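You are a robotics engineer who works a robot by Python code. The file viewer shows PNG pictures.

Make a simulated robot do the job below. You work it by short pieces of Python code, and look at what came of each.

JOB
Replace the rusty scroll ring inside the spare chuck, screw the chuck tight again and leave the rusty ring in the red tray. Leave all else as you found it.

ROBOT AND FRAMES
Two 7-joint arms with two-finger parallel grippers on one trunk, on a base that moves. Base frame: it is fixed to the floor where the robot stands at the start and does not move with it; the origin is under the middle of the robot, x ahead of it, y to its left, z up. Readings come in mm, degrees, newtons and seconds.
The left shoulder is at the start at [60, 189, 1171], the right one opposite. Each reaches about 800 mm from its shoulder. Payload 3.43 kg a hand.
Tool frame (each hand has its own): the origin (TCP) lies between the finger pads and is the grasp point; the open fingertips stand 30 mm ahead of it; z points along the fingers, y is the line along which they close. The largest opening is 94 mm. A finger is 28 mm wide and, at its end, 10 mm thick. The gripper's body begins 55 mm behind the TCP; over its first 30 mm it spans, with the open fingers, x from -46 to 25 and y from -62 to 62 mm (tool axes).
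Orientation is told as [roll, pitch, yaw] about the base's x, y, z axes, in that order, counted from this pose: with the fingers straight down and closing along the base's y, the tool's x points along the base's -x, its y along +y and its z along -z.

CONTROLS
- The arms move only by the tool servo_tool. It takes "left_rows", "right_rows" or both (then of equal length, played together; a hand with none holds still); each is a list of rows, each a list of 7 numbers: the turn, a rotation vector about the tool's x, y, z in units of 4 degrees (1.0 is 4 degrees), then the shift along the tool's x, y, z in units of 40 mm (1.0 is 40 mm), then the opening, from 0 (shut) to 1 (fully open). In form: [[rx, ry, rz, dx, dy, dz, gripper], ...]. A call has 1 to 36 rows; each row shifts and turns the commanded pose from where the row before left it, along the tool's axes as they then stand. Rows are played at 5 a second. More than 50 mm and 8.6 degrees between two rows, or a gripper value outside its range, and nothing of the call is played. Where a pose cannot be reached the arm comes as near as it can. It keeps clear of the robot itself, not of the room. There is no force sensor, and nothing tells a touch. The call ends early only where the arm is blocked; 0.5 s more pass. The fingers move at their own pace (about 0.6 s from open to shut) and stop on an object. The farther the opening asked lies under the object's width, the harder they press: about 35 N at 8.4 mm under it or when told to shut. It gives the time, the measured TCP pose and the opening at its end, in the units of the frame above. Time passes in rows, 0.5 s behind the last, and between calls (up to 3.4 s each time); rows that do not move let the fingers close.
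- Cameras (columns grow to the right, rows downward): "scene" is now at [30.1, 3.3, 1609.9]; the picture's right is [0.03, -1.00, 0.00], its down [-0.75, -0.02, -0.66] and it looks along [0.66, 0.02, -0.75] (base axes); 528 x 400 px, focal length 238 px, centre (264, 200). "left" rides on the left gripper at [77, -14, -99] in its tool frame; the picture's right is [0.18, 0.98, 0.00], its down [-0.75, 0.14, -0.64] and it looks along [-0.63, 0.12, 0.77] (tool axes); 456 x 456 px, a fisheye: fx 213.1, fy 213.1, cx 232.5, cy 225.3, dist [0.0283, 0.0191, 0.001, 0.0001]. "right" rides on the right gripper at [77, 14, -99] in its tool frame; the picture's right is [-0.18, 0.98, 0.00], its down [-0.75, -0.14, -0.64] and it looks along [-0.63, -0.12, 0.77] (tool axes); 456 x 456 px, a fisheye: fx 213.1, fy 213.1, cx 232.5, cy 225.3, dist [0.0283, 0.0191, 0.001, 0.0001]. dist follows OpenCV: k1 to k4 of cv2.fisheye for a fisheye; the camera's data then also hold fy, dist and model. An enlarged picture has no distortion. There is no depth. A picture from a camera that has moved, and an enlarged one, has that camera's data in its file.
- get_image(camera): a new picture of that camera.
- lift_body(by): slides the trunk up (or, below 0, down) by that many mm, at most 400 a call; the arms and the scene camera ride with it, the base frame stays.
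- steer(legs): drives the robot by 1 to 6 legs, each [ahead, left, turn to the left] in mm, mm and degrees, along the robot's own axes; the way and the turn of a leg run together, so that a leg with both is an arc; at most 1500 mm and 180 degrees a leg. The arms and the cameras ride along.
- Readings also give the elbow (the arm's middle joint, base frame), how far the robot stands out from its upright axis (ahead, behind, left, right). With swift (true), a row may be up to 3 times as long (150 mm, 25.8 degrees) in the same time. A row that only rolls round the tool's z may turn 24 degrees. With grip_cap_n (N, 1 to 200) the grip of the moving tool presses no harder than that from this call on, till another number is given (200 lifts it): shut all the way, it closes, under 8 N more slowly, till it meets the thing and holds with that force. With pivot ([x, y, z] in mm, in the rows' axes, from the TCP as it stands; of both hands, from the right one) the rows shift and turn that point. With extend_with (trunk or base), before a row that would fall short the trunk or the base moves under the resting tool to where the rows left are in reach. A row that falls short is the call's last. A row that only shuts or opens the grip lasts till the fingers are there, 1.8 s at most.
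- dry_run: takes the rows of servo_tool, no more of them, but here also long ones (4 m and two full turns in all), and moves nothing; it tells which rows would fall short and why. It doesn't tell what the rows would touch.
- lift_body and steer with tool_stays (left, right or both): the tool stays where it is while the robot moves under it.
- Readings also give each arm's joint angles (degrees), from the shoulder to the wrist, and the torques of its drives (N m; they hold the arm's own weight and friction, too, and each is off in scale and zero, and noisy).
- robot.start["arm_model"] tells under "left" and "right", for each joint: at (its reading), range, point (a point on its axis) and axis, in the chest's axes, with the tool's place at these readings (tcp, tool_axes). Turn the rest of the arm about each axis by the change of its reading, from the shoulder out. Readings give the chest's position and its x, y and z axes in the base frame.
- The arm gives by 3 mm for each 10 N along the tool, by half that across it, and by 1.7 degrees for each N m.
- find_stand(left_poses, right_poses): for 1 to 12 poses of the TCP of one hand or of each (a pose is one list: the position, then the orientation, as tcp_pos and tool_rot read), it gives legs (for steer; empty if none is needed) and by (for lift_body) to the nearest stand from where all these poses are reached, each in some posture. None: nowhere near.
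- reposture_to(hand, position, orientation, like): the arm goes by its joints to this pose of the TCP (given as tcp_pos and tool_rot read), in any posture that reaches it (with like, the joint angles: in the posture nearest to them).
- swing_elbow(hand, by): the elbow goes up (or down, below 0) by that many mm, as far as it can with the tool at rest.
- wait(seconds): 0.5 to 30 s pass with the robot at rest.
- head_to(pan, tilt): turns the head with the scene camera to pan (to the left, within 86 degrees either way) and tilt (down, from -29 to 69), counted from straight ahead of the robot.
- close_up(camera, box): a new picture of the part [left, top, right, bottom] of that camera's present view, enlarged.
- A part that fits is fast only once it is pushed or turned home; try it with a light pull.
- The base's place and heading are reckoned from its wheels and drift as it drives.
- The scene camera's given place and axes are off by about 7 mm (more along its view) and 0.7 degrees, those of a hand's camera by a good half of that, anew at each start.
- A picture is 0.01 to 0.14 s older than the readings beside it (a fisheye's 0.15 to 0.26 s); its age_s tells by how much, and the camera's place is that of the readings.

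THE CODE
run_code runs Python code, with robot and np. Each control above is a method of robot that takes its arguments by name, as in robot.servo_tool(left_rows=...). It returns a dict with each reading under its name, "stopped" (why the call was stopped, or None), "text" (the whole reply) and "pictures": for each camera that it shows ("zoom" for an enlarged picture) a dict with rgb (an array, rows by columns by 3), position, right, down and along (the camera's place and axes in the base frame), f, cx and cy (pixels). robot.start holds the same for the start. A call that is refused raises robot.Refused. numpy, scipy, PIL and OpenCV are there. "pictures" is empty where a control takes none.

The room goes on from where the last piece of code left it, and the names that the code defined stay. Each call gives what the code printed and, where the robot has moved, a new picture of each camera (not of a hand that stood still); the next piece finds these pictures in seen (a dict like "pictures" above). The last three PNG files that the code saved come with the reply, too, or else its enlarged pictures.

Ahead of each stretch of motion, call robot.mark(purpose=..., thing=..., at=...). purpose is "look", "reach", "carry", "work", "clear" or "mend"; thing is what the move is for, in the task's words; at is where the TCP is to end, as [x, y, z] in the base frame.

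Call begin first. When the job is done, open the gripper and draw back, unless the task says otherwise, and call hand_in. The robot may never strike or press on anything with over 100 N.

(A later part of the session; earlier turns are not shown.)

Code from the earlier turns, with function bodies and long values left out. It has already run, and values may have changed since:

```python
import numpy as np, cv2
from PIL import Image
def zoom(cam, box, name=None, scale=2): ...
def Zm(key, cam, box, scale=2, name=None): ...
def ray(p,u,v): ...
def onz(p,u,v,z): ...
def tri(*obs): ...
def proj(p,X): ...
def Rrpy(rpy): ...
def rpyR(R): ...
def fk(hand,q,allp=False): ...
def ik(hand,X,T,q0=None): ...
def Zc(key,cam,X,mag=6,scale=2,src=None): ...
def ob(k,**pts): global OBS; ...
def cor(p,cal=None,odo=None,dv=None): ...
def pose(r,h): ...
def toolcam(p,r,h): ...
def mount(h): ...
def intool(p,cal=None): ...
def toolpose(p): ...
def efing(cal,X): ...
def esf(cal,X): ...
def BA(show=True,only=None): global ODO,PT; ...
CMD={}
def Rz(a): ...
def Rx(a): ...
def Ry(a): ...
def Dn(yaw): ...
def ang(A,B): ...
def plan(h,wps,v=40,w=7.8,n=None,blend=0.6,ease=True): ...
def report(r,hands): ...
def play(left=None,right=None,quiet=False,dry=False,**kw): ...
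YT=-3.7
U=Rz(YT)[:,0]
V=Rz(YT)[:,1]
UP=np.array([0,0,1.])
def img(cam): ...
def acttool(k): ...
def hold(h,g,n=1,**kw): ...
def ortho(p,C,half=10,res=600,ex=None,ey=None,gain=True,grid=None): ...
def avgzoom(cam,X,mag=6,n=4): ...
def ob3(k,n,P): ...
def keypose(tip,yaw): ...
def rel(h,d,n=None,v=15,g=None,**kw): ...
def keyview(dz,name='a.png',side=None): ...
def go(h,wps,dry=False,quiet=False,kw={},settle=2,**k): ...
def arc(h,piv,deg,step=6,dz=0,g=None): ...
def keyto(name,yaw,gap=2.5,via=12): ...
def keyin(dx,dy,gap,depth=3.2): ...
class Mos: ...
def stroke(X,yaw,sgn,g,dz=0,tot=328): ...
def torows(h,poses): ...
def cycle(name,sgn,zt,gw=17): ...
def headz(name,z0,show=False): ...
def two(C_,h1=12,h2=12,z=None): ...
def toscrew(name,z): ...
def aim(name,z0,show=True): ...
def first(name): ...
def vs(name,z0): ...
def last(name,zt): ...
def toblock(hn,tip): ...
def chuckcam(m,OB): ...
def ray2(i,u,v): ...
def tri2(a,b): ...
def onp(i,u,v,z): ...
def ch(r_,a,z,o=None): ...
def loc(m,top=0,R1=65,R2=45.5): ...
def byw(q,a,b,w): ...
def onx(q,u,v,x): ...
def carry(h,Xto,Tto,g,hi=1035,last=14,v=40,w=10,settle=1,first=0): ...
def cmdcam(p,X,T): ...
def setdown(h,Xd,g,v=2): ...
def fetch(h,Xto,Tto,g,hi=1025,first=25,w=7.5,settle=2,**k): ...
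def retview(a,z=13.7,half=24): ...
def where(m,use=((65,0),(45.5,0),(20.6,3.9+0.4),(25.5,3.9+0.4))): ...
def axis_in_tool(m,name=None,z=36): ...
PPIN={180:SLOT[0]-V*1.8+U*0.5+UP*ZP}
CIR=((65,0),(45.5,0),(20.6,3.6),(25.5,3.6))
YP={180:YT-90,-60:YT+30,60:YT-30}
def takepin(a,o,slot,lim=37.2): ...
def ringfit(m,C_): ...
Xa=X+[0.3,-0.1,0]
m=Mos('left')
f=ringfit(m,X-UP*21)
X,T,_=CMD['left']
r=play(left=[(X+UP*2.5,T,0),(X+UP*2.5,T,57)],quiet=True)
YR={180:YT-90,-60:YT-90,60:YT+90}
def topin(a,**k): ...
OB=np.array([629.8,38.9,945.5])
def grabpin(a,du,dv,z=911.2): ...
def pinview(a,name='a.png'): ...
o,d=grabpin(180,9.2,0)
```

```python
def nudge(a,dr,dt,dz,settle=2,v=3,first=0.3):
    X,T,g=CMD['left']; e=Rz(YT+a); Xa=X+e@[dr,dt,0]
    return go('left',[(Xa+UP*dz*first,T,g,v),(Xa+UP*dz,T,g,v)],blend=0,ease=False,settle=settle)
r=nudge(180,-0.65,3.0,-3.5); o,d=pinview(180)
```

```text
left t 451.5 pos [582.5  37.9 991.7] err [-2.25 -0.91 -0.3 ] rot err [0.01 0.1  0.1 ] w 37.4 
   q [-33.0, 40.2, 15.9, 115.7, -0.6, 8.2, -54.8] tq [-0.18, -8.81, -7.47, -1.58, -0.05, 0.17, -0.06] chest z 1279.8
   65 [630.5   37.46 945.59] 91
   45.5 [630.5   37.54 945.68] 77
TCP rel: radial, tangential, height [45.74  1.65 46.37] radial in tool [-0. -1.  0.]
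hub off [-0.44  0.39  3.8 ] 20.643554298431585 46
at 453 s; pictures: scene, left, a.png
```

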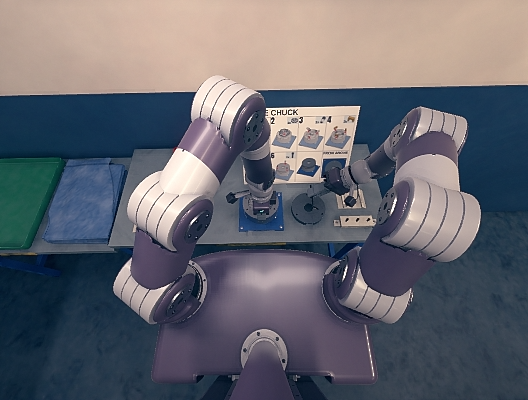

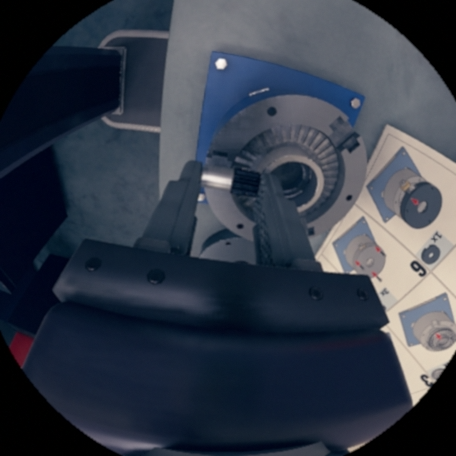

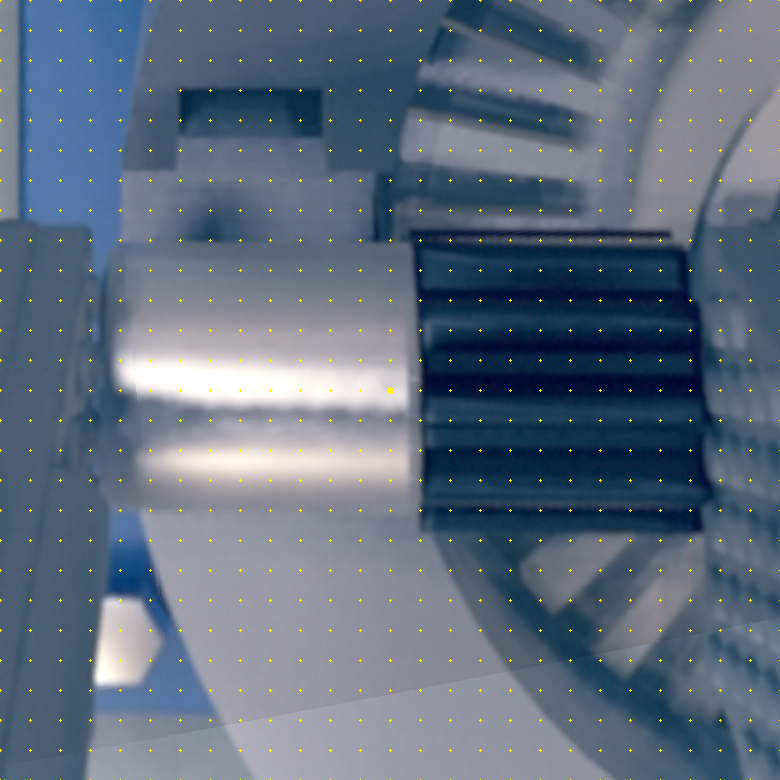

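```python
r=nudge(180,-0.2,-0.4,-10.8,settle=1,v=2.5,first=0.2); o,d=pinview(180,'b.png')
assert d[2]<37
X,T,_=CMD['left']; r=play(left=[(X+UP*0.6,T,47)]*2,quiet=True)
m=Mos('left'); Image.fromarray(m.ortho(ch(42,180,0,o),30,780,grid=2)).save('a.png'); Zc('rp','right',ch(45,180,0),6)
```

```text
left t 458.0 pos [583.9  39.3 981.7] err [-1.08  0.11  0.5 ] rot err [0.11 0.09 0.1 ] w 37.4 
   q [-32.9, 42.1, 16.3, 114.4, -1.2, 7.4, -54.5] tq [-1.1, -9.01, -7.53, -2.24, 0.07, -0.23, 0.0] chest z 1279.7
   65 [629.18  37.61 945.42] 82
   45.5 [629.17  37.71 945.5 ] 80
TCP rel: radial, tangential, height [44.2   1.32 35.74] radial in tool [-0. -1.  0.]
hub off [-0.38  0.33  3.8 ] 20.67370327101853 41
at 463 s; pictures: scene, left, b.png, a.png, rp.png
```

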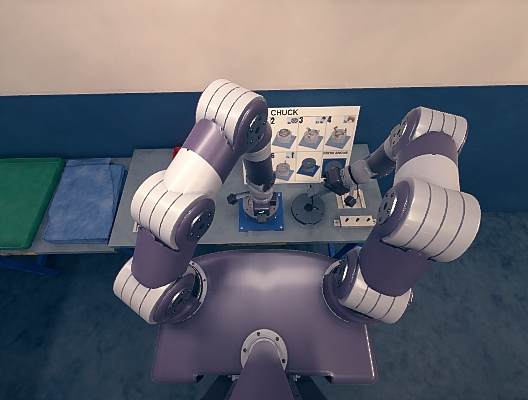

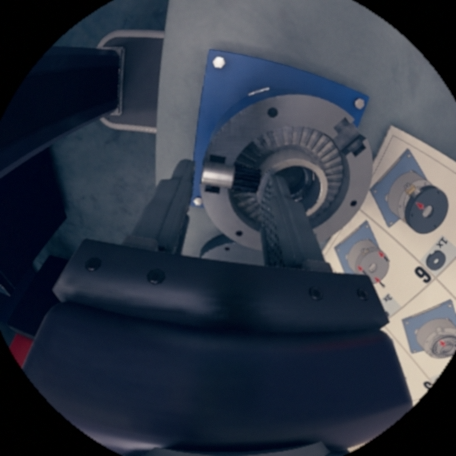

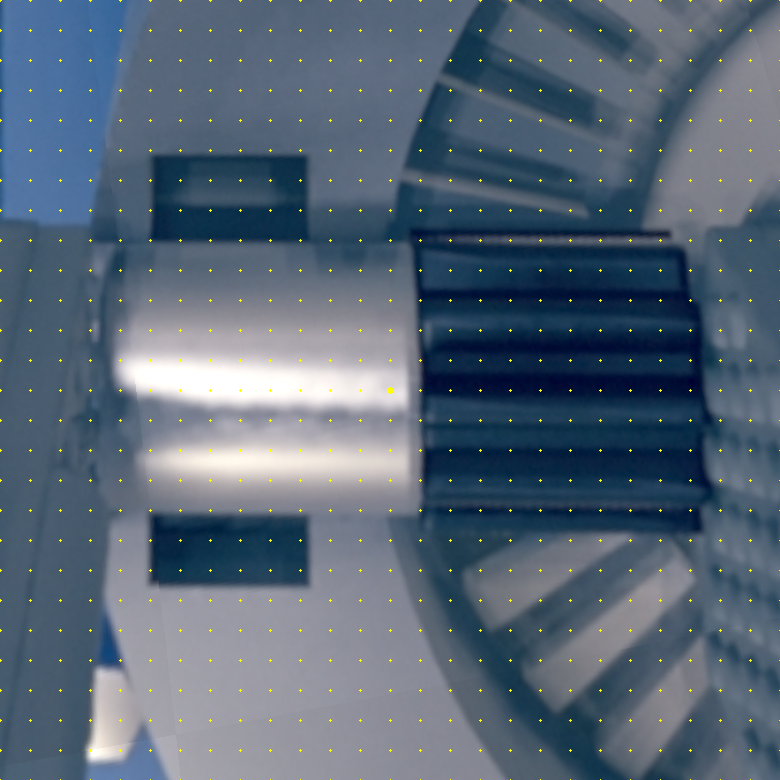

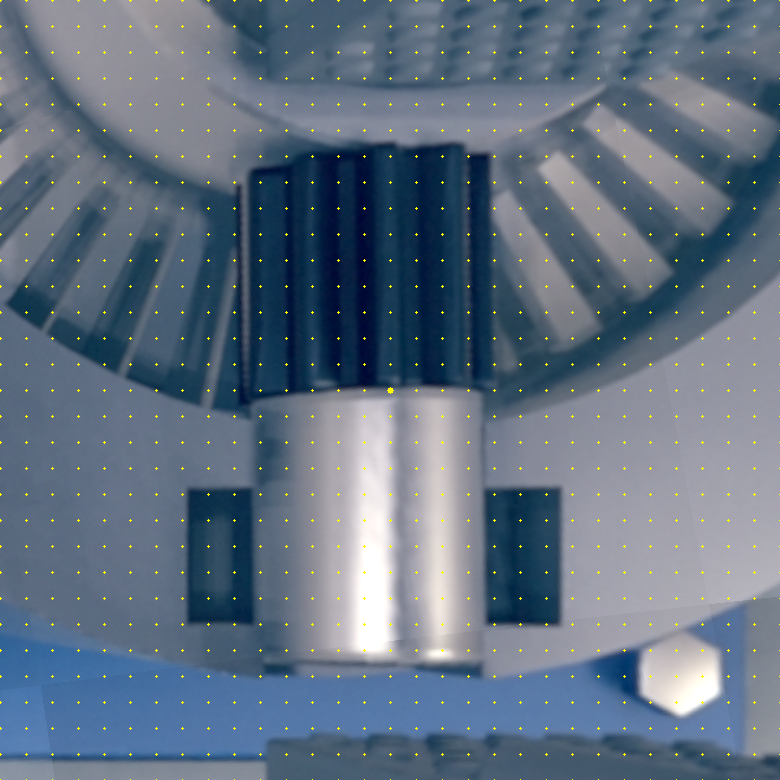

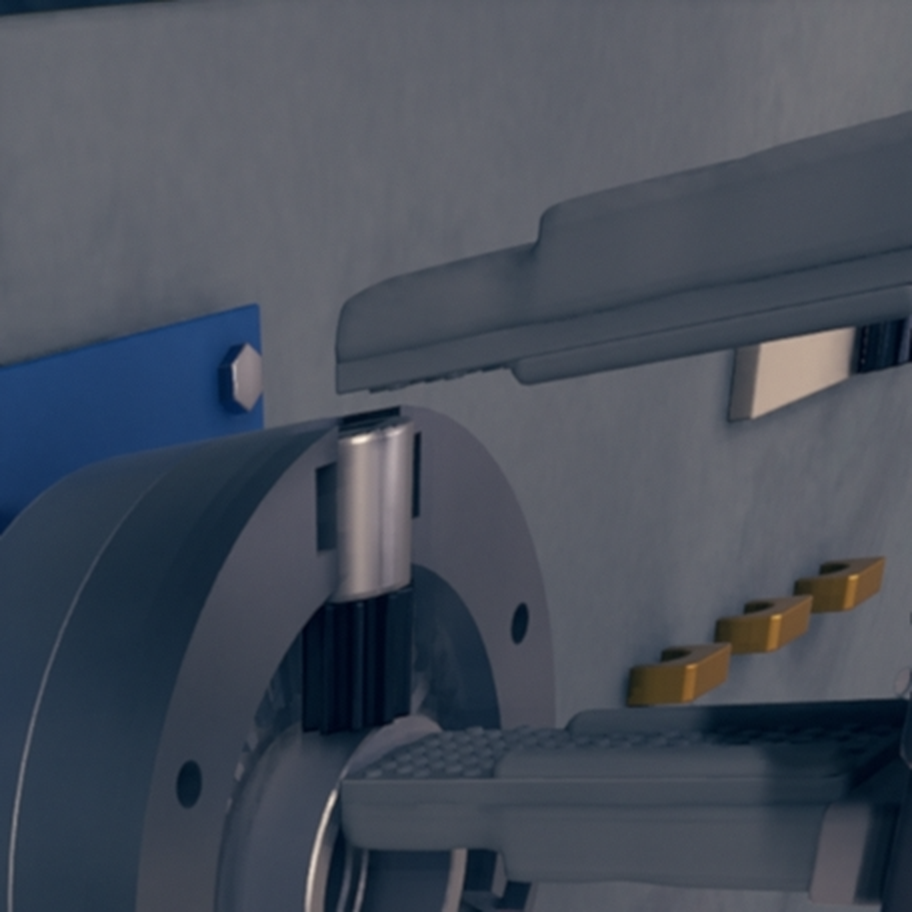

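```python
m=Mos('left'); o=where(m,CIR[:2]); print(o)
Image.fromarray(m.ortho(o+UP*4,75,900,grid=5)).save('a.png')
Zc('sc','scene',[600,460,866],6)
Zc('rp','right',ch(45,180,2),6)
```

```text
   65 [629.34  38.82 945.69] 81
   45.5 [629.34  38.98 945.83] 80
[629.34  38.9  945.76]
at 471 s; pictures: a.png, sc.png, rp.png
```

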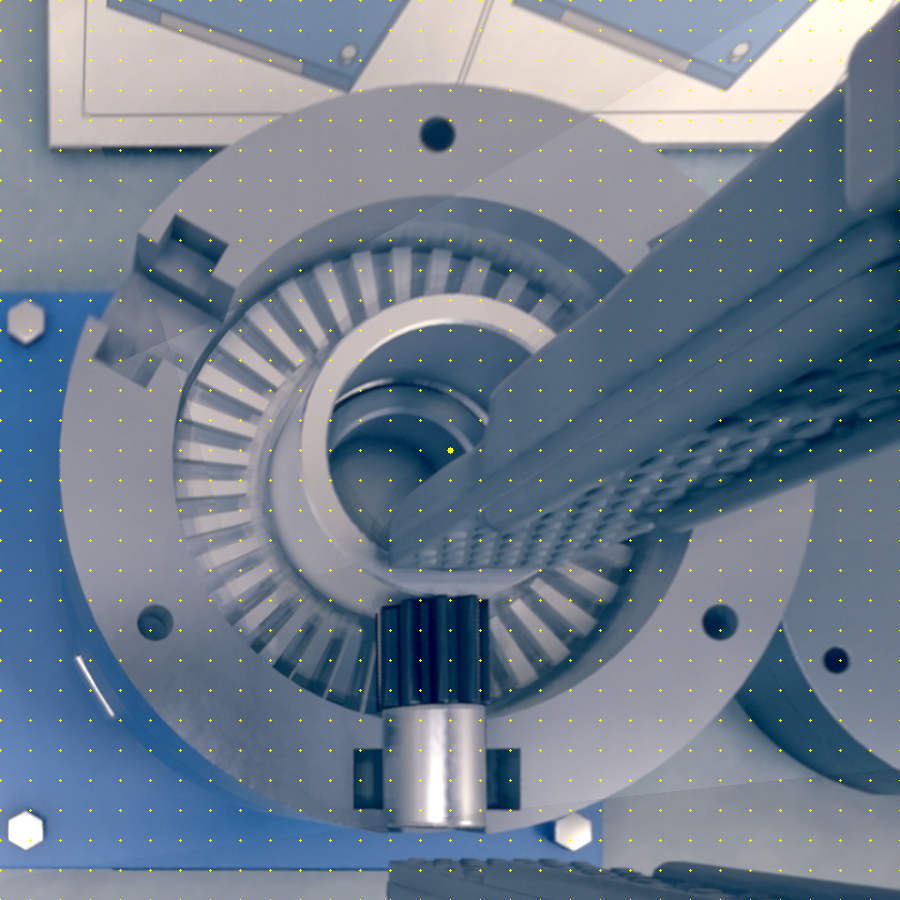

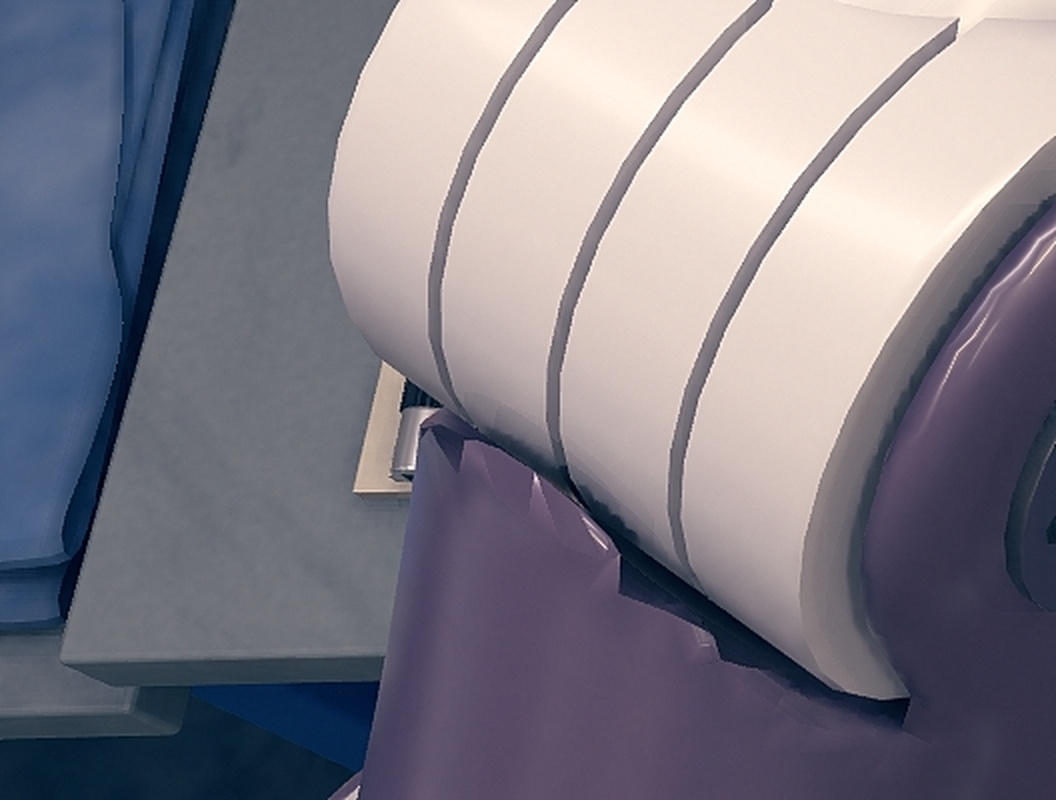

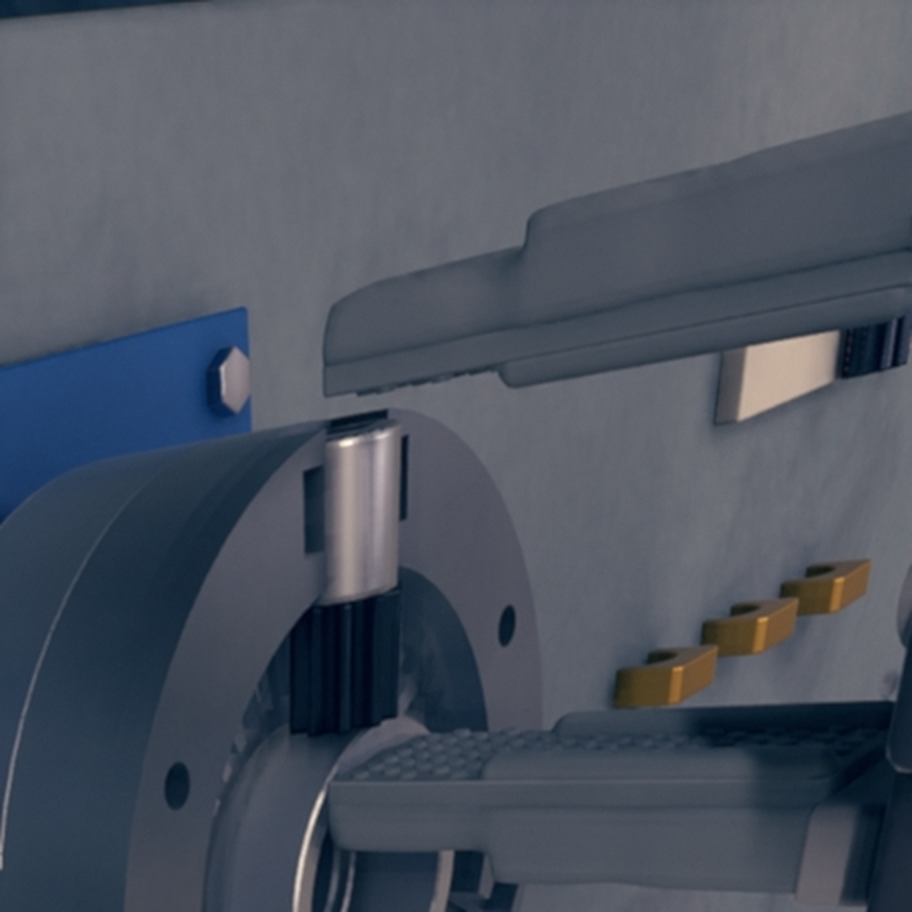

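```python
PPIN0={k:v.copy() for k,v in PPIN.items()}
PPIN[-60]=PPIN0[-60]+U*10
robot.mark(purpose='reach',thing='second pinion, in the rack',at=(PPIN[-60]*[1,1,0]+UP*911.2).tolist())
topin(-60)
```

```text
dry 17 every row is in reach
left t 475.0 pos [609.5 446.7 921.1] err [-2.23 -1.46  0.4 ] rot err [0.11 0.09 0.1 ] w 46.9 
   q [40.9, 64.7, -3.9, 115.7, -2.6, 3.3, -126.9] tq [-0.22, -10.17, -7.03, -1.1, -0.1, 0.01, 0.02] chest z 1279.6
at 479 s; pictures: scene, left, a.png, b.png
```

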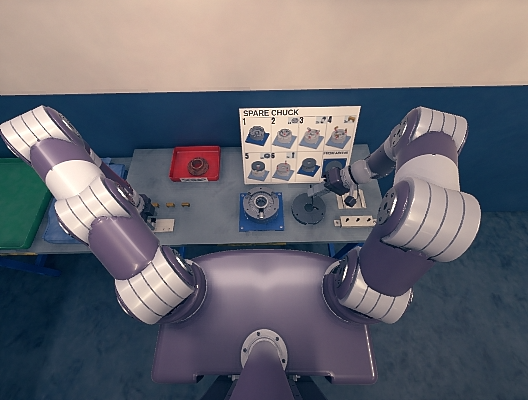

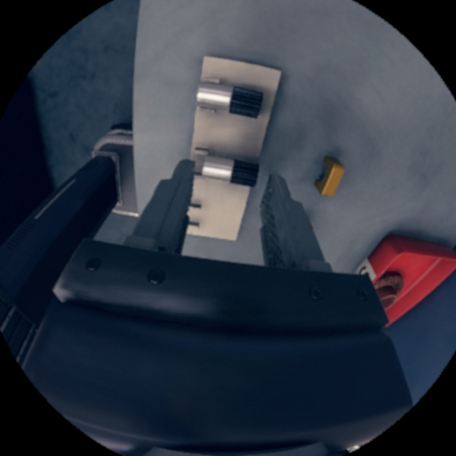

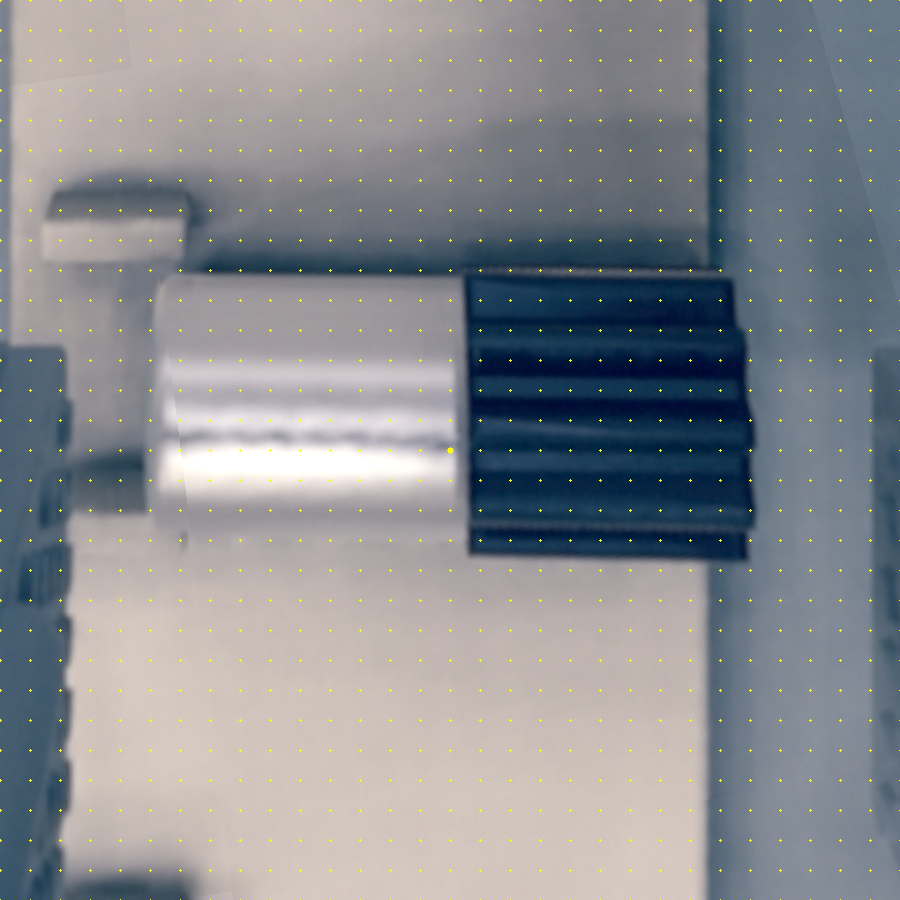

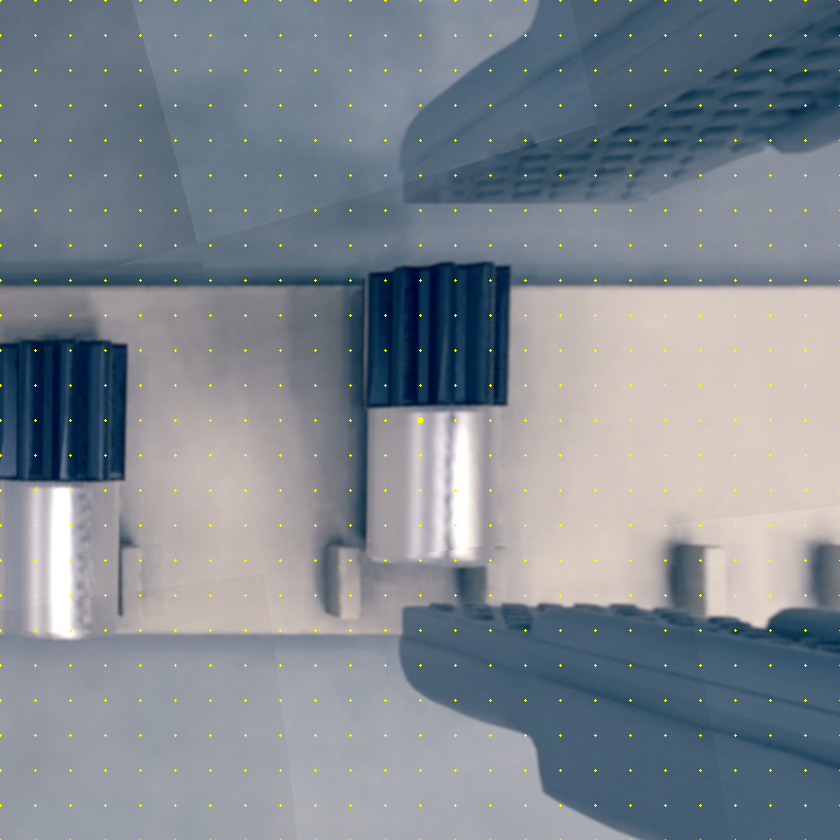

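```python
o,d=grabpin(-60,0.4,2.0)
```

```text
left t 484.7 pos [609.5 448.8 912.4] err [-2.76 -1.33  1.2 ] rot err [0.01 0.1  0.1 ] w 37.7 
   q [41.3, 66.3, -3.7, 114.1, -1.2, 3.2, -128.7] tq [-0.09, -9.67, -7.6, -1.35, 0.04, 0.07, -0.06] chest z 1279.6
dry 24 every row is in reach
left t 490.1 pos [648.   -1.7 997.1] err [-2.    0.28  1.6 ] rot err [ 0.09  0.04 -0.3 ] w 37.7 
   q [-31.7, 55.8, -5.1, 108.8, 0.1, 20.4, 62.8] tq [0.09, -10.67, -8.53, -2.79, -0.05, 0.07, -0.02] chest z 1279.1
   65 [629.89  39.9  945.31] 87
   45.5 [629.86  39.81 945.46] 79
TCP rel: radial, tangential, height [46.42 -0.49 50.12] radial in tool [ 0. -1.  0.]
hub off [0.45 0.26 3.8 ] 20.664445978857444 38
at 490 s; pictures: scene, left, a.png
```

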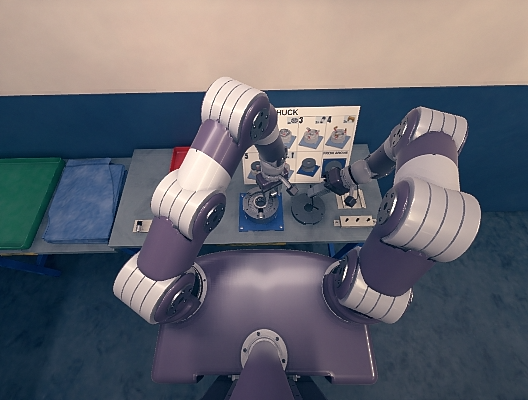

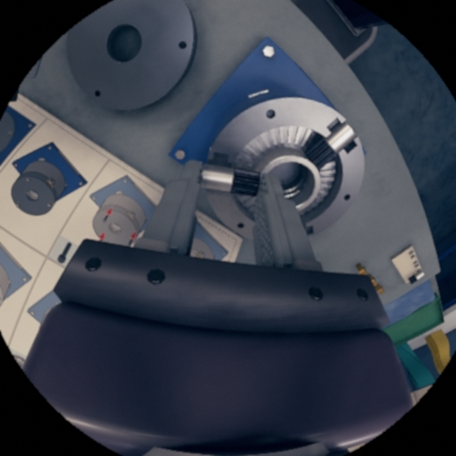

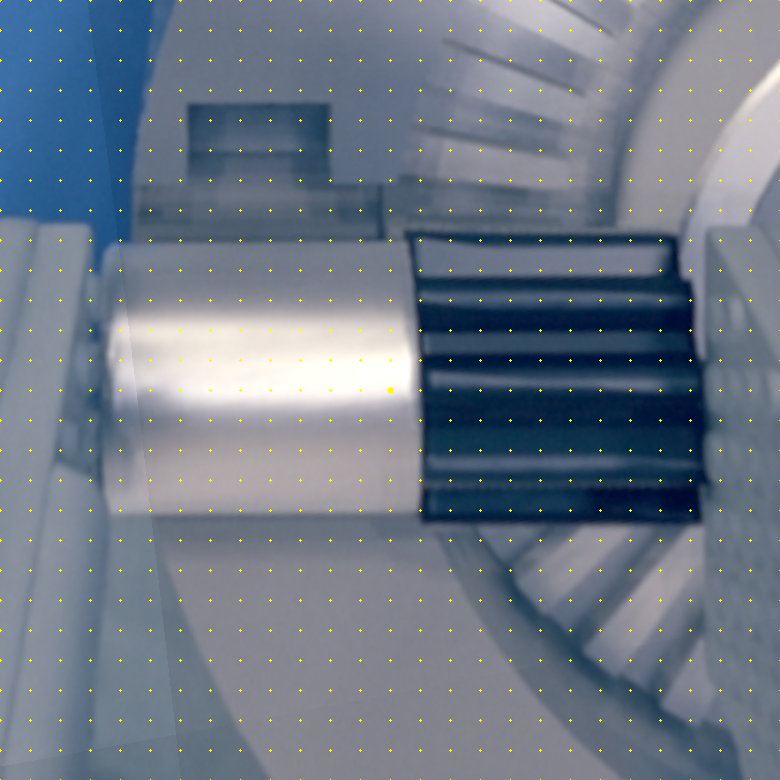

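```python
nudge(-60,-0.6,1.1,-8.0); o,d=pinview(-60)
```

```text
left t 491.2 pos [648.6  -1.5 987.5] err [-2.12 -0.55  0.  ] rot err [-0.09 -0.04 -0.2 ] w 37.7 
   q [-31.7, 56.8, -4.7, 108.3, 0.1, 19.4, 62.8] tq [-0.54, -10.46, -8.25, -2.15, -0.06, 0.23, -0.03] chest z 1279.1
   65 [629.84  39.39 945.5 ] 84
   45.5 [629.8   39.3  945.64] 81
TCP rel: radial, tangential, height [45.39  0.88 41.93] radial in tool [ 0. -1.  0.]
hub off [0.47 0.3  3.8 ] 20.68077895711806 36
at 491 s; pictures: scene, left, a.png
```

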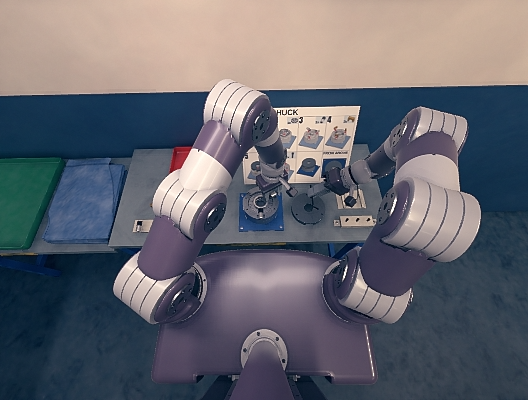

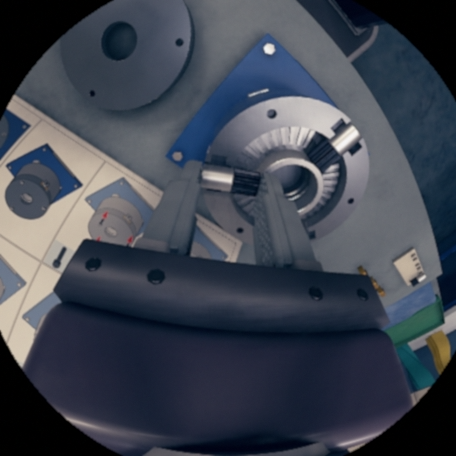

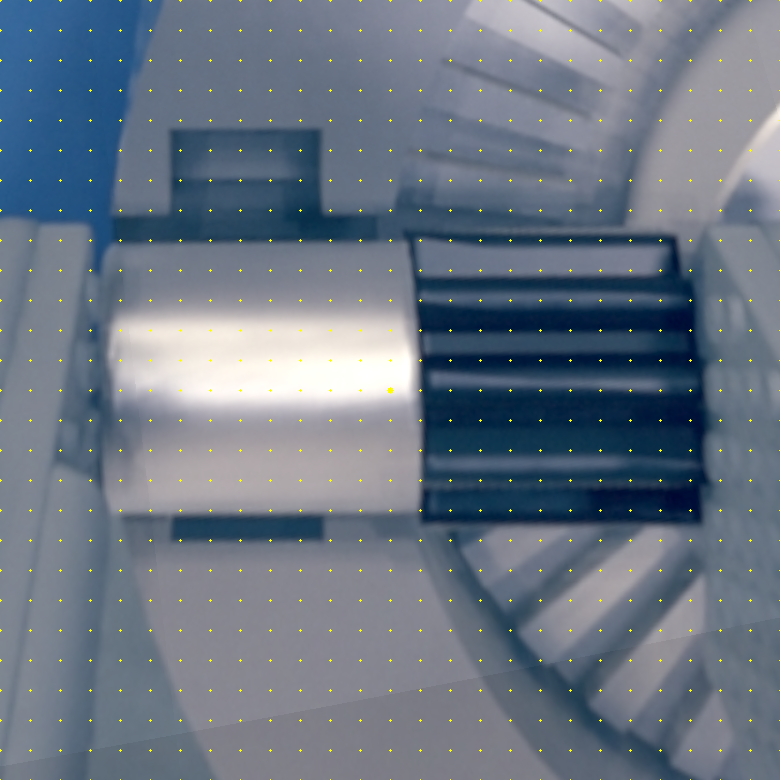

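```python
nudge(-60,0.4,0.0,-6.0,v=2); o,d=pinview(-60); Zc('rp','right',ch(45,-60,2),6)
```

```text
left t 492.5 pos [648.4  -2.5 981.5] err [-2.5  -1.19  0.  ] rot err [-0.05 -0.13 -0.2 ] w 37.7 
   q [-31.7, 57.6, -4.4, 107.9, -0.1, 18.7, 63.1] tq [-1.06, -9.95, -7.69, -1.56, -0.01, 0.68, 0.0] chest z 1279.1
   65 [630.35  39.19 945.11] 89
   45.5 [630.33  39.1  945.26] 83
TCP rel: radial, tangential, height [45.38  0.51 36.32] radial in tool [ 0. -1.  0.]
hub off [0.46 0.28 3.8 ] 20.652177874686306 36
at 493 s; pictures: scene, left, a.png, rp.png
```

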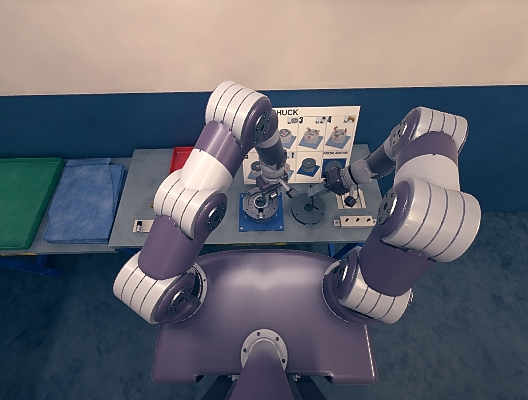

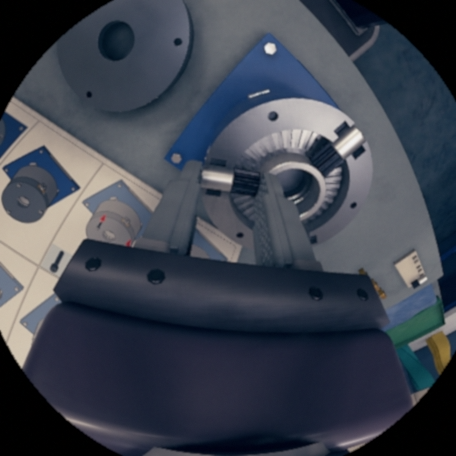

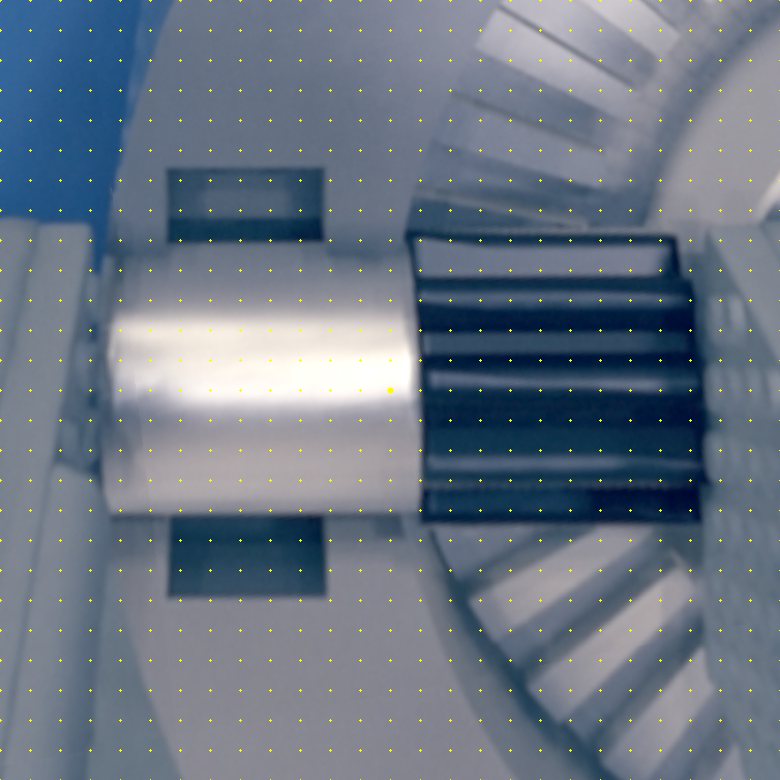

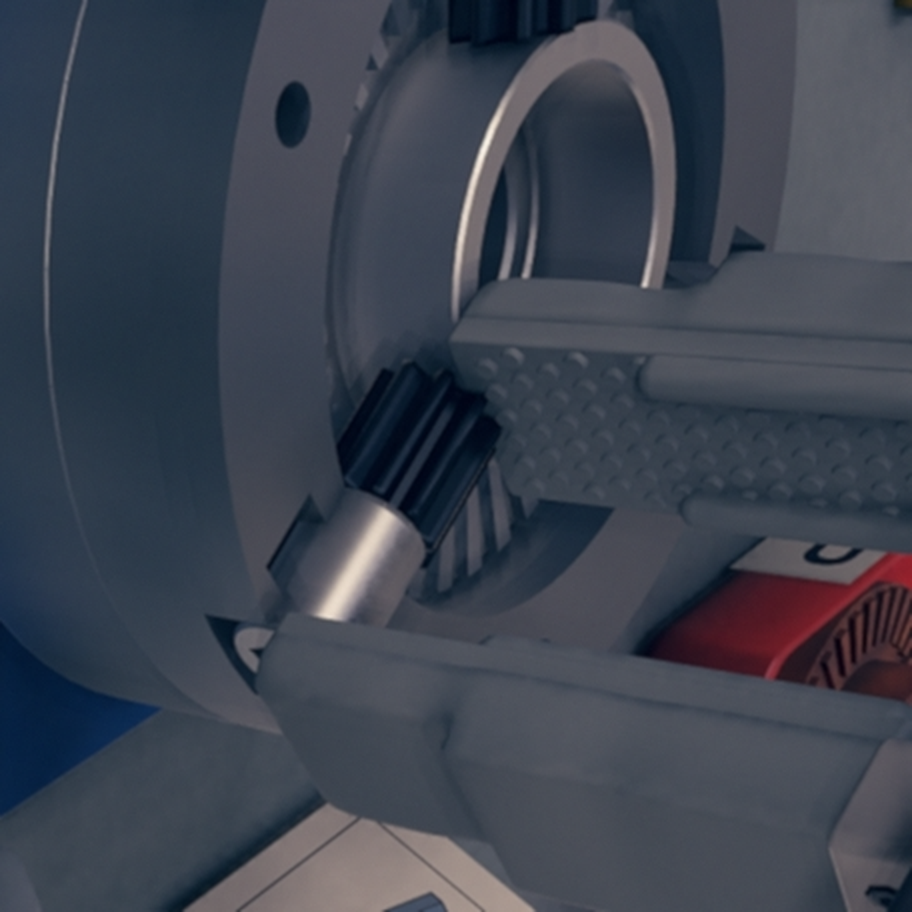

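```python
robot.mark(purpose='clear',thing='second pinion',at=(CMD['left'][0]+UP*25).tolist())
X,T,_=CMD['left']; play(left=[(X+UP*0.4,T,47)]*2,quiet=True)
m=Mos('left'); Image.fromarray(axis_in_tool(m)).save('c.png')
robot.mark(purpose='reach',thing='third pinion, in the rack',at=(PPIN[60]*[1,1,0]+UP*911.2).tolist())
topin(60)
```

```text
dry 20 every row is in reach
left t 498.1 pos [603.8 501.3 920.5] err [-1.92 -1.06 -0.2 ] rot err [0.01 0.1  0.1 ] w 46.9 
   q [48.2, 61.9, 4.2, 103.6, 0.8, 10.2, 42.5] tq [-0.42, -10.35, -7.75, -1.78, -0.15, 0.02, 0.0] chest z 1279.8
at 498 s; pictures: scene, left, c.png, a.png, b.png
```

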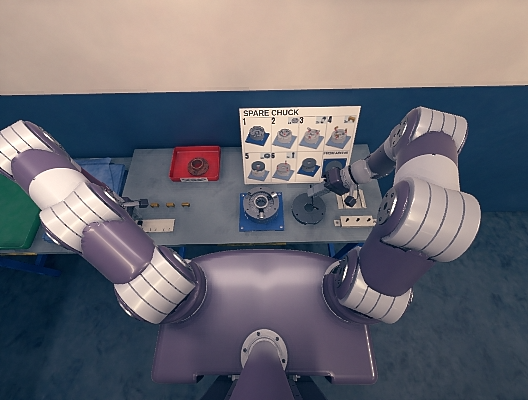

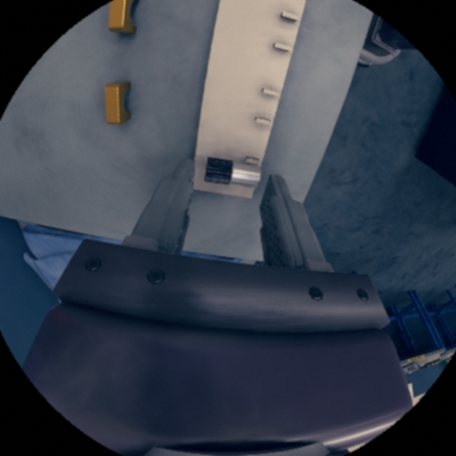

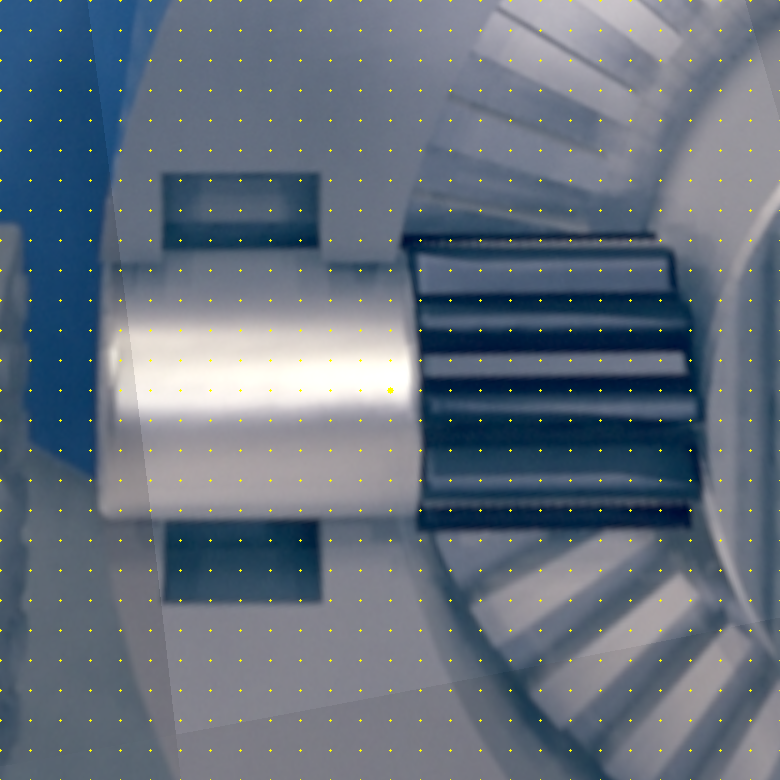

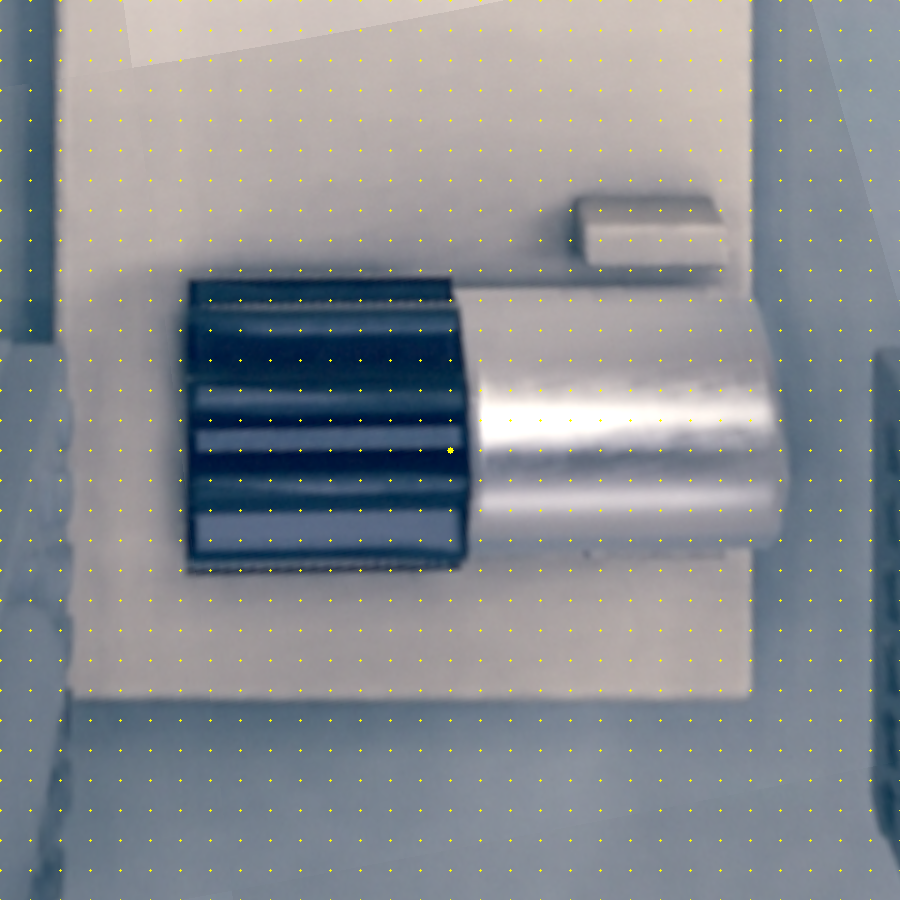

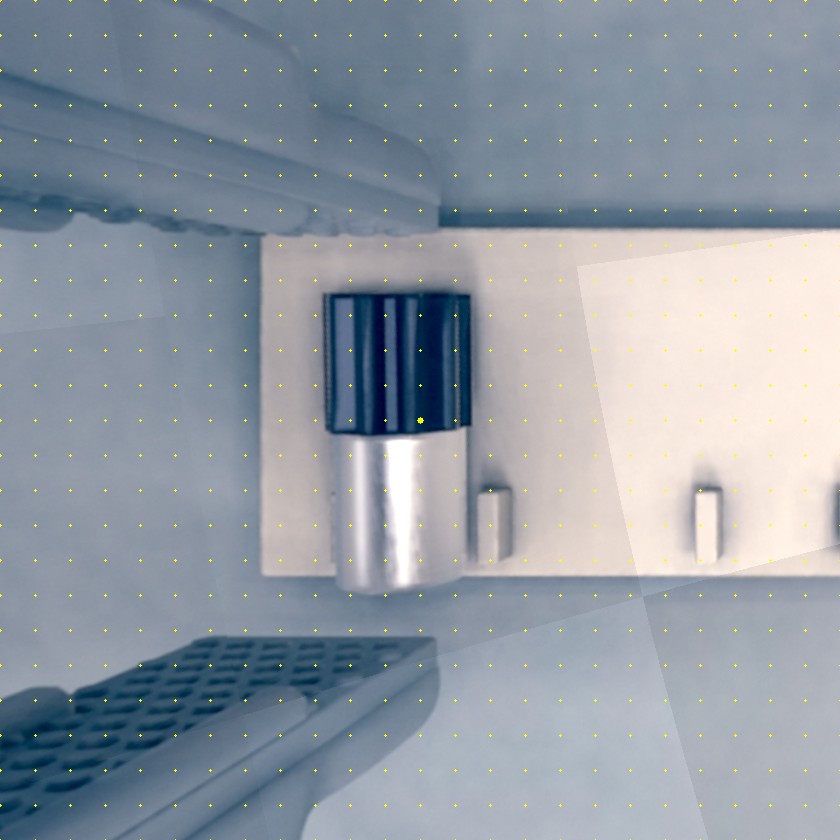

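```python
o,d=grabpin(60,-1.6,-1.5)
```

```text
left t 500.0 pos [602.9 500.4 911.6] err [-1.13 -0.57  0.4 ] rot err [0.32 0.28 0.  ] w 37.7 
   q [47.9, 63.1, 4.9, 103.1, -1.7, 8.7, 45.3] tq [-0.74, -10.2, -7.66, -1.49, -0.14, 0.23, -0.03] chest z 1279.8
dry 24 every row is in reach
left t 505.4 pos [653.8  76.5 995. ] err [-1.3  -0.34 -0.5 ] rot err [ 0.25  0.19 -0.  ] w 37.7 
   q [-21.5, 47.1, 6.6, 111.8, -0.6, 14.7, -6.4] tq [-0.13, -9.63, -8.05, -2.3, -0.16, 0.08, 0.01] chest z 1278.9
   65 [630.74  39.29 946.34] 77
   45.5 [630.76  39.46 946.53] 80
TCP rel: radial, tangential, height [44.68  0.53 49.06] radial in tool [-0.  1.  0.]
hub off [ 0.52 -0.18  3.8 ] 20.709799462343863 42
at 505 s; pictures: scene, left, a.png
```

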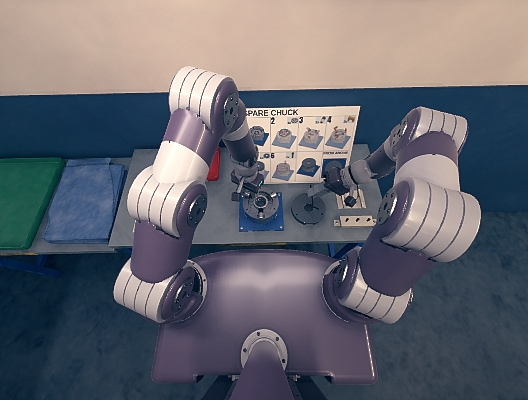

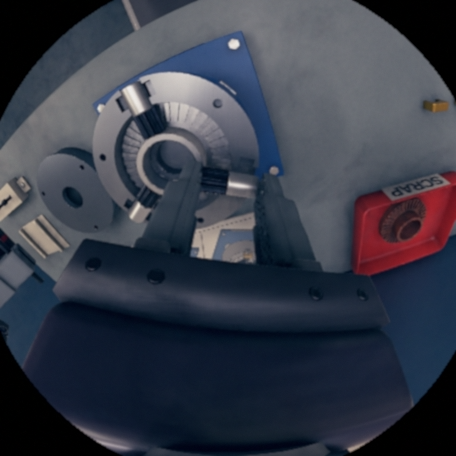

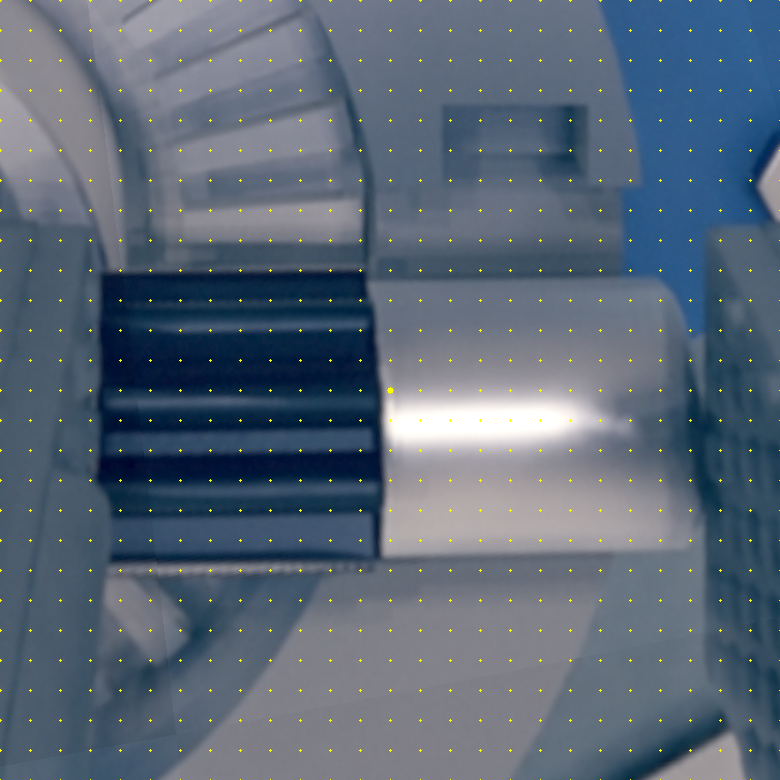

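```python
nudge(60,0.6,1.1,-7.2); o,d=pinview(60)
```

```text
left t 506.5 pos [652.6  77.3 989.6] err [-1.92 -0.65  1.3 ] rot err [ 0.33  0.14 -0.  ] w 37.7 
   q [-21.5, 48.0, 7.0, 111.3, -0.8, 13.8, -6.3] tq [-0.36, -9.87, -8.22, -2.15, -0.07, 0.1, -0.04] chest z 1278.9
   65 [630.76  38.53 946.12] 69
   45.5 [630.71  38.69 946.49] 72
TCP rel: radial, tangential, height [45.92  2.04 41.99] radial in tool [-0.  1.  0.]
hub off [ 0.51 -0.24  3.8 ] 20.72744611242013 44
at 507 s; pictures: scene, left, a.png
```

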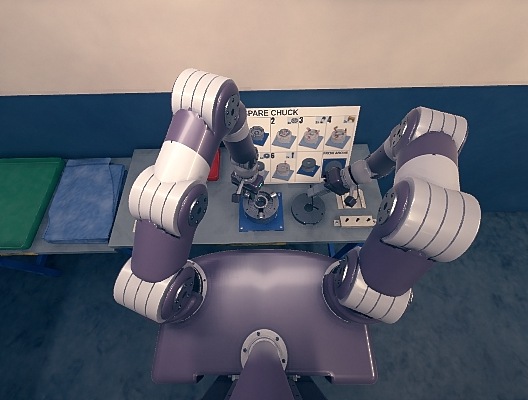

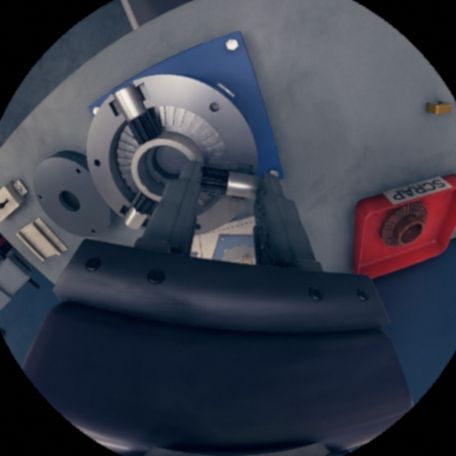

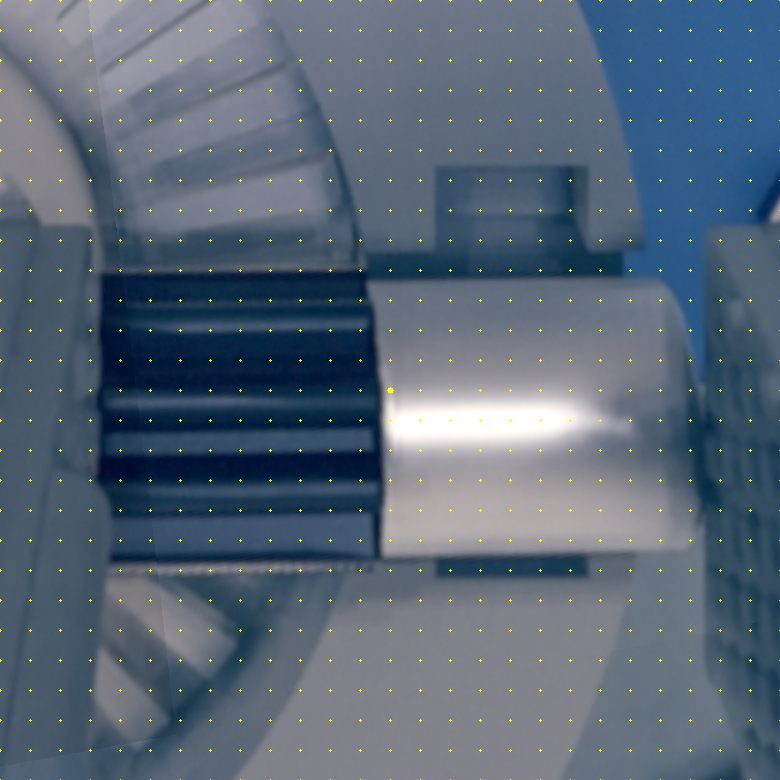

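```python
nudge(60,-0.4,-0.35,-5.9,v=2); o,d=pinview(60); Zc('rp','right',ch(45,60,2),6)
```

```text
left t 507.6 pos [652.6  75.1 982.1] err [-1.99 -2.32 -0.3 ] rot err [ 0.33  0.14 -0.  ] w 37.7 
   q [-21.6, 49.0, 7.3, 110.6, -0.8, 13.2, -6.2] tq [-0.01, -9.93, -8.23, -2.2, 0.0, 0.03, -0.09] chest z 1278.9
   65 [630.34  38.72 946.55] 75
   45.5 [630.33  38.88 946.75] 76
TCP rel: radial, tangential, height [45.59  1.25 35.75] radial in tool [-0.  1.  0.]
hub off [ 0.54 -0.22  3.8 ] 20.72259713627611 44
at 508 s; pictures: scene, left, a.png, rp.png
```

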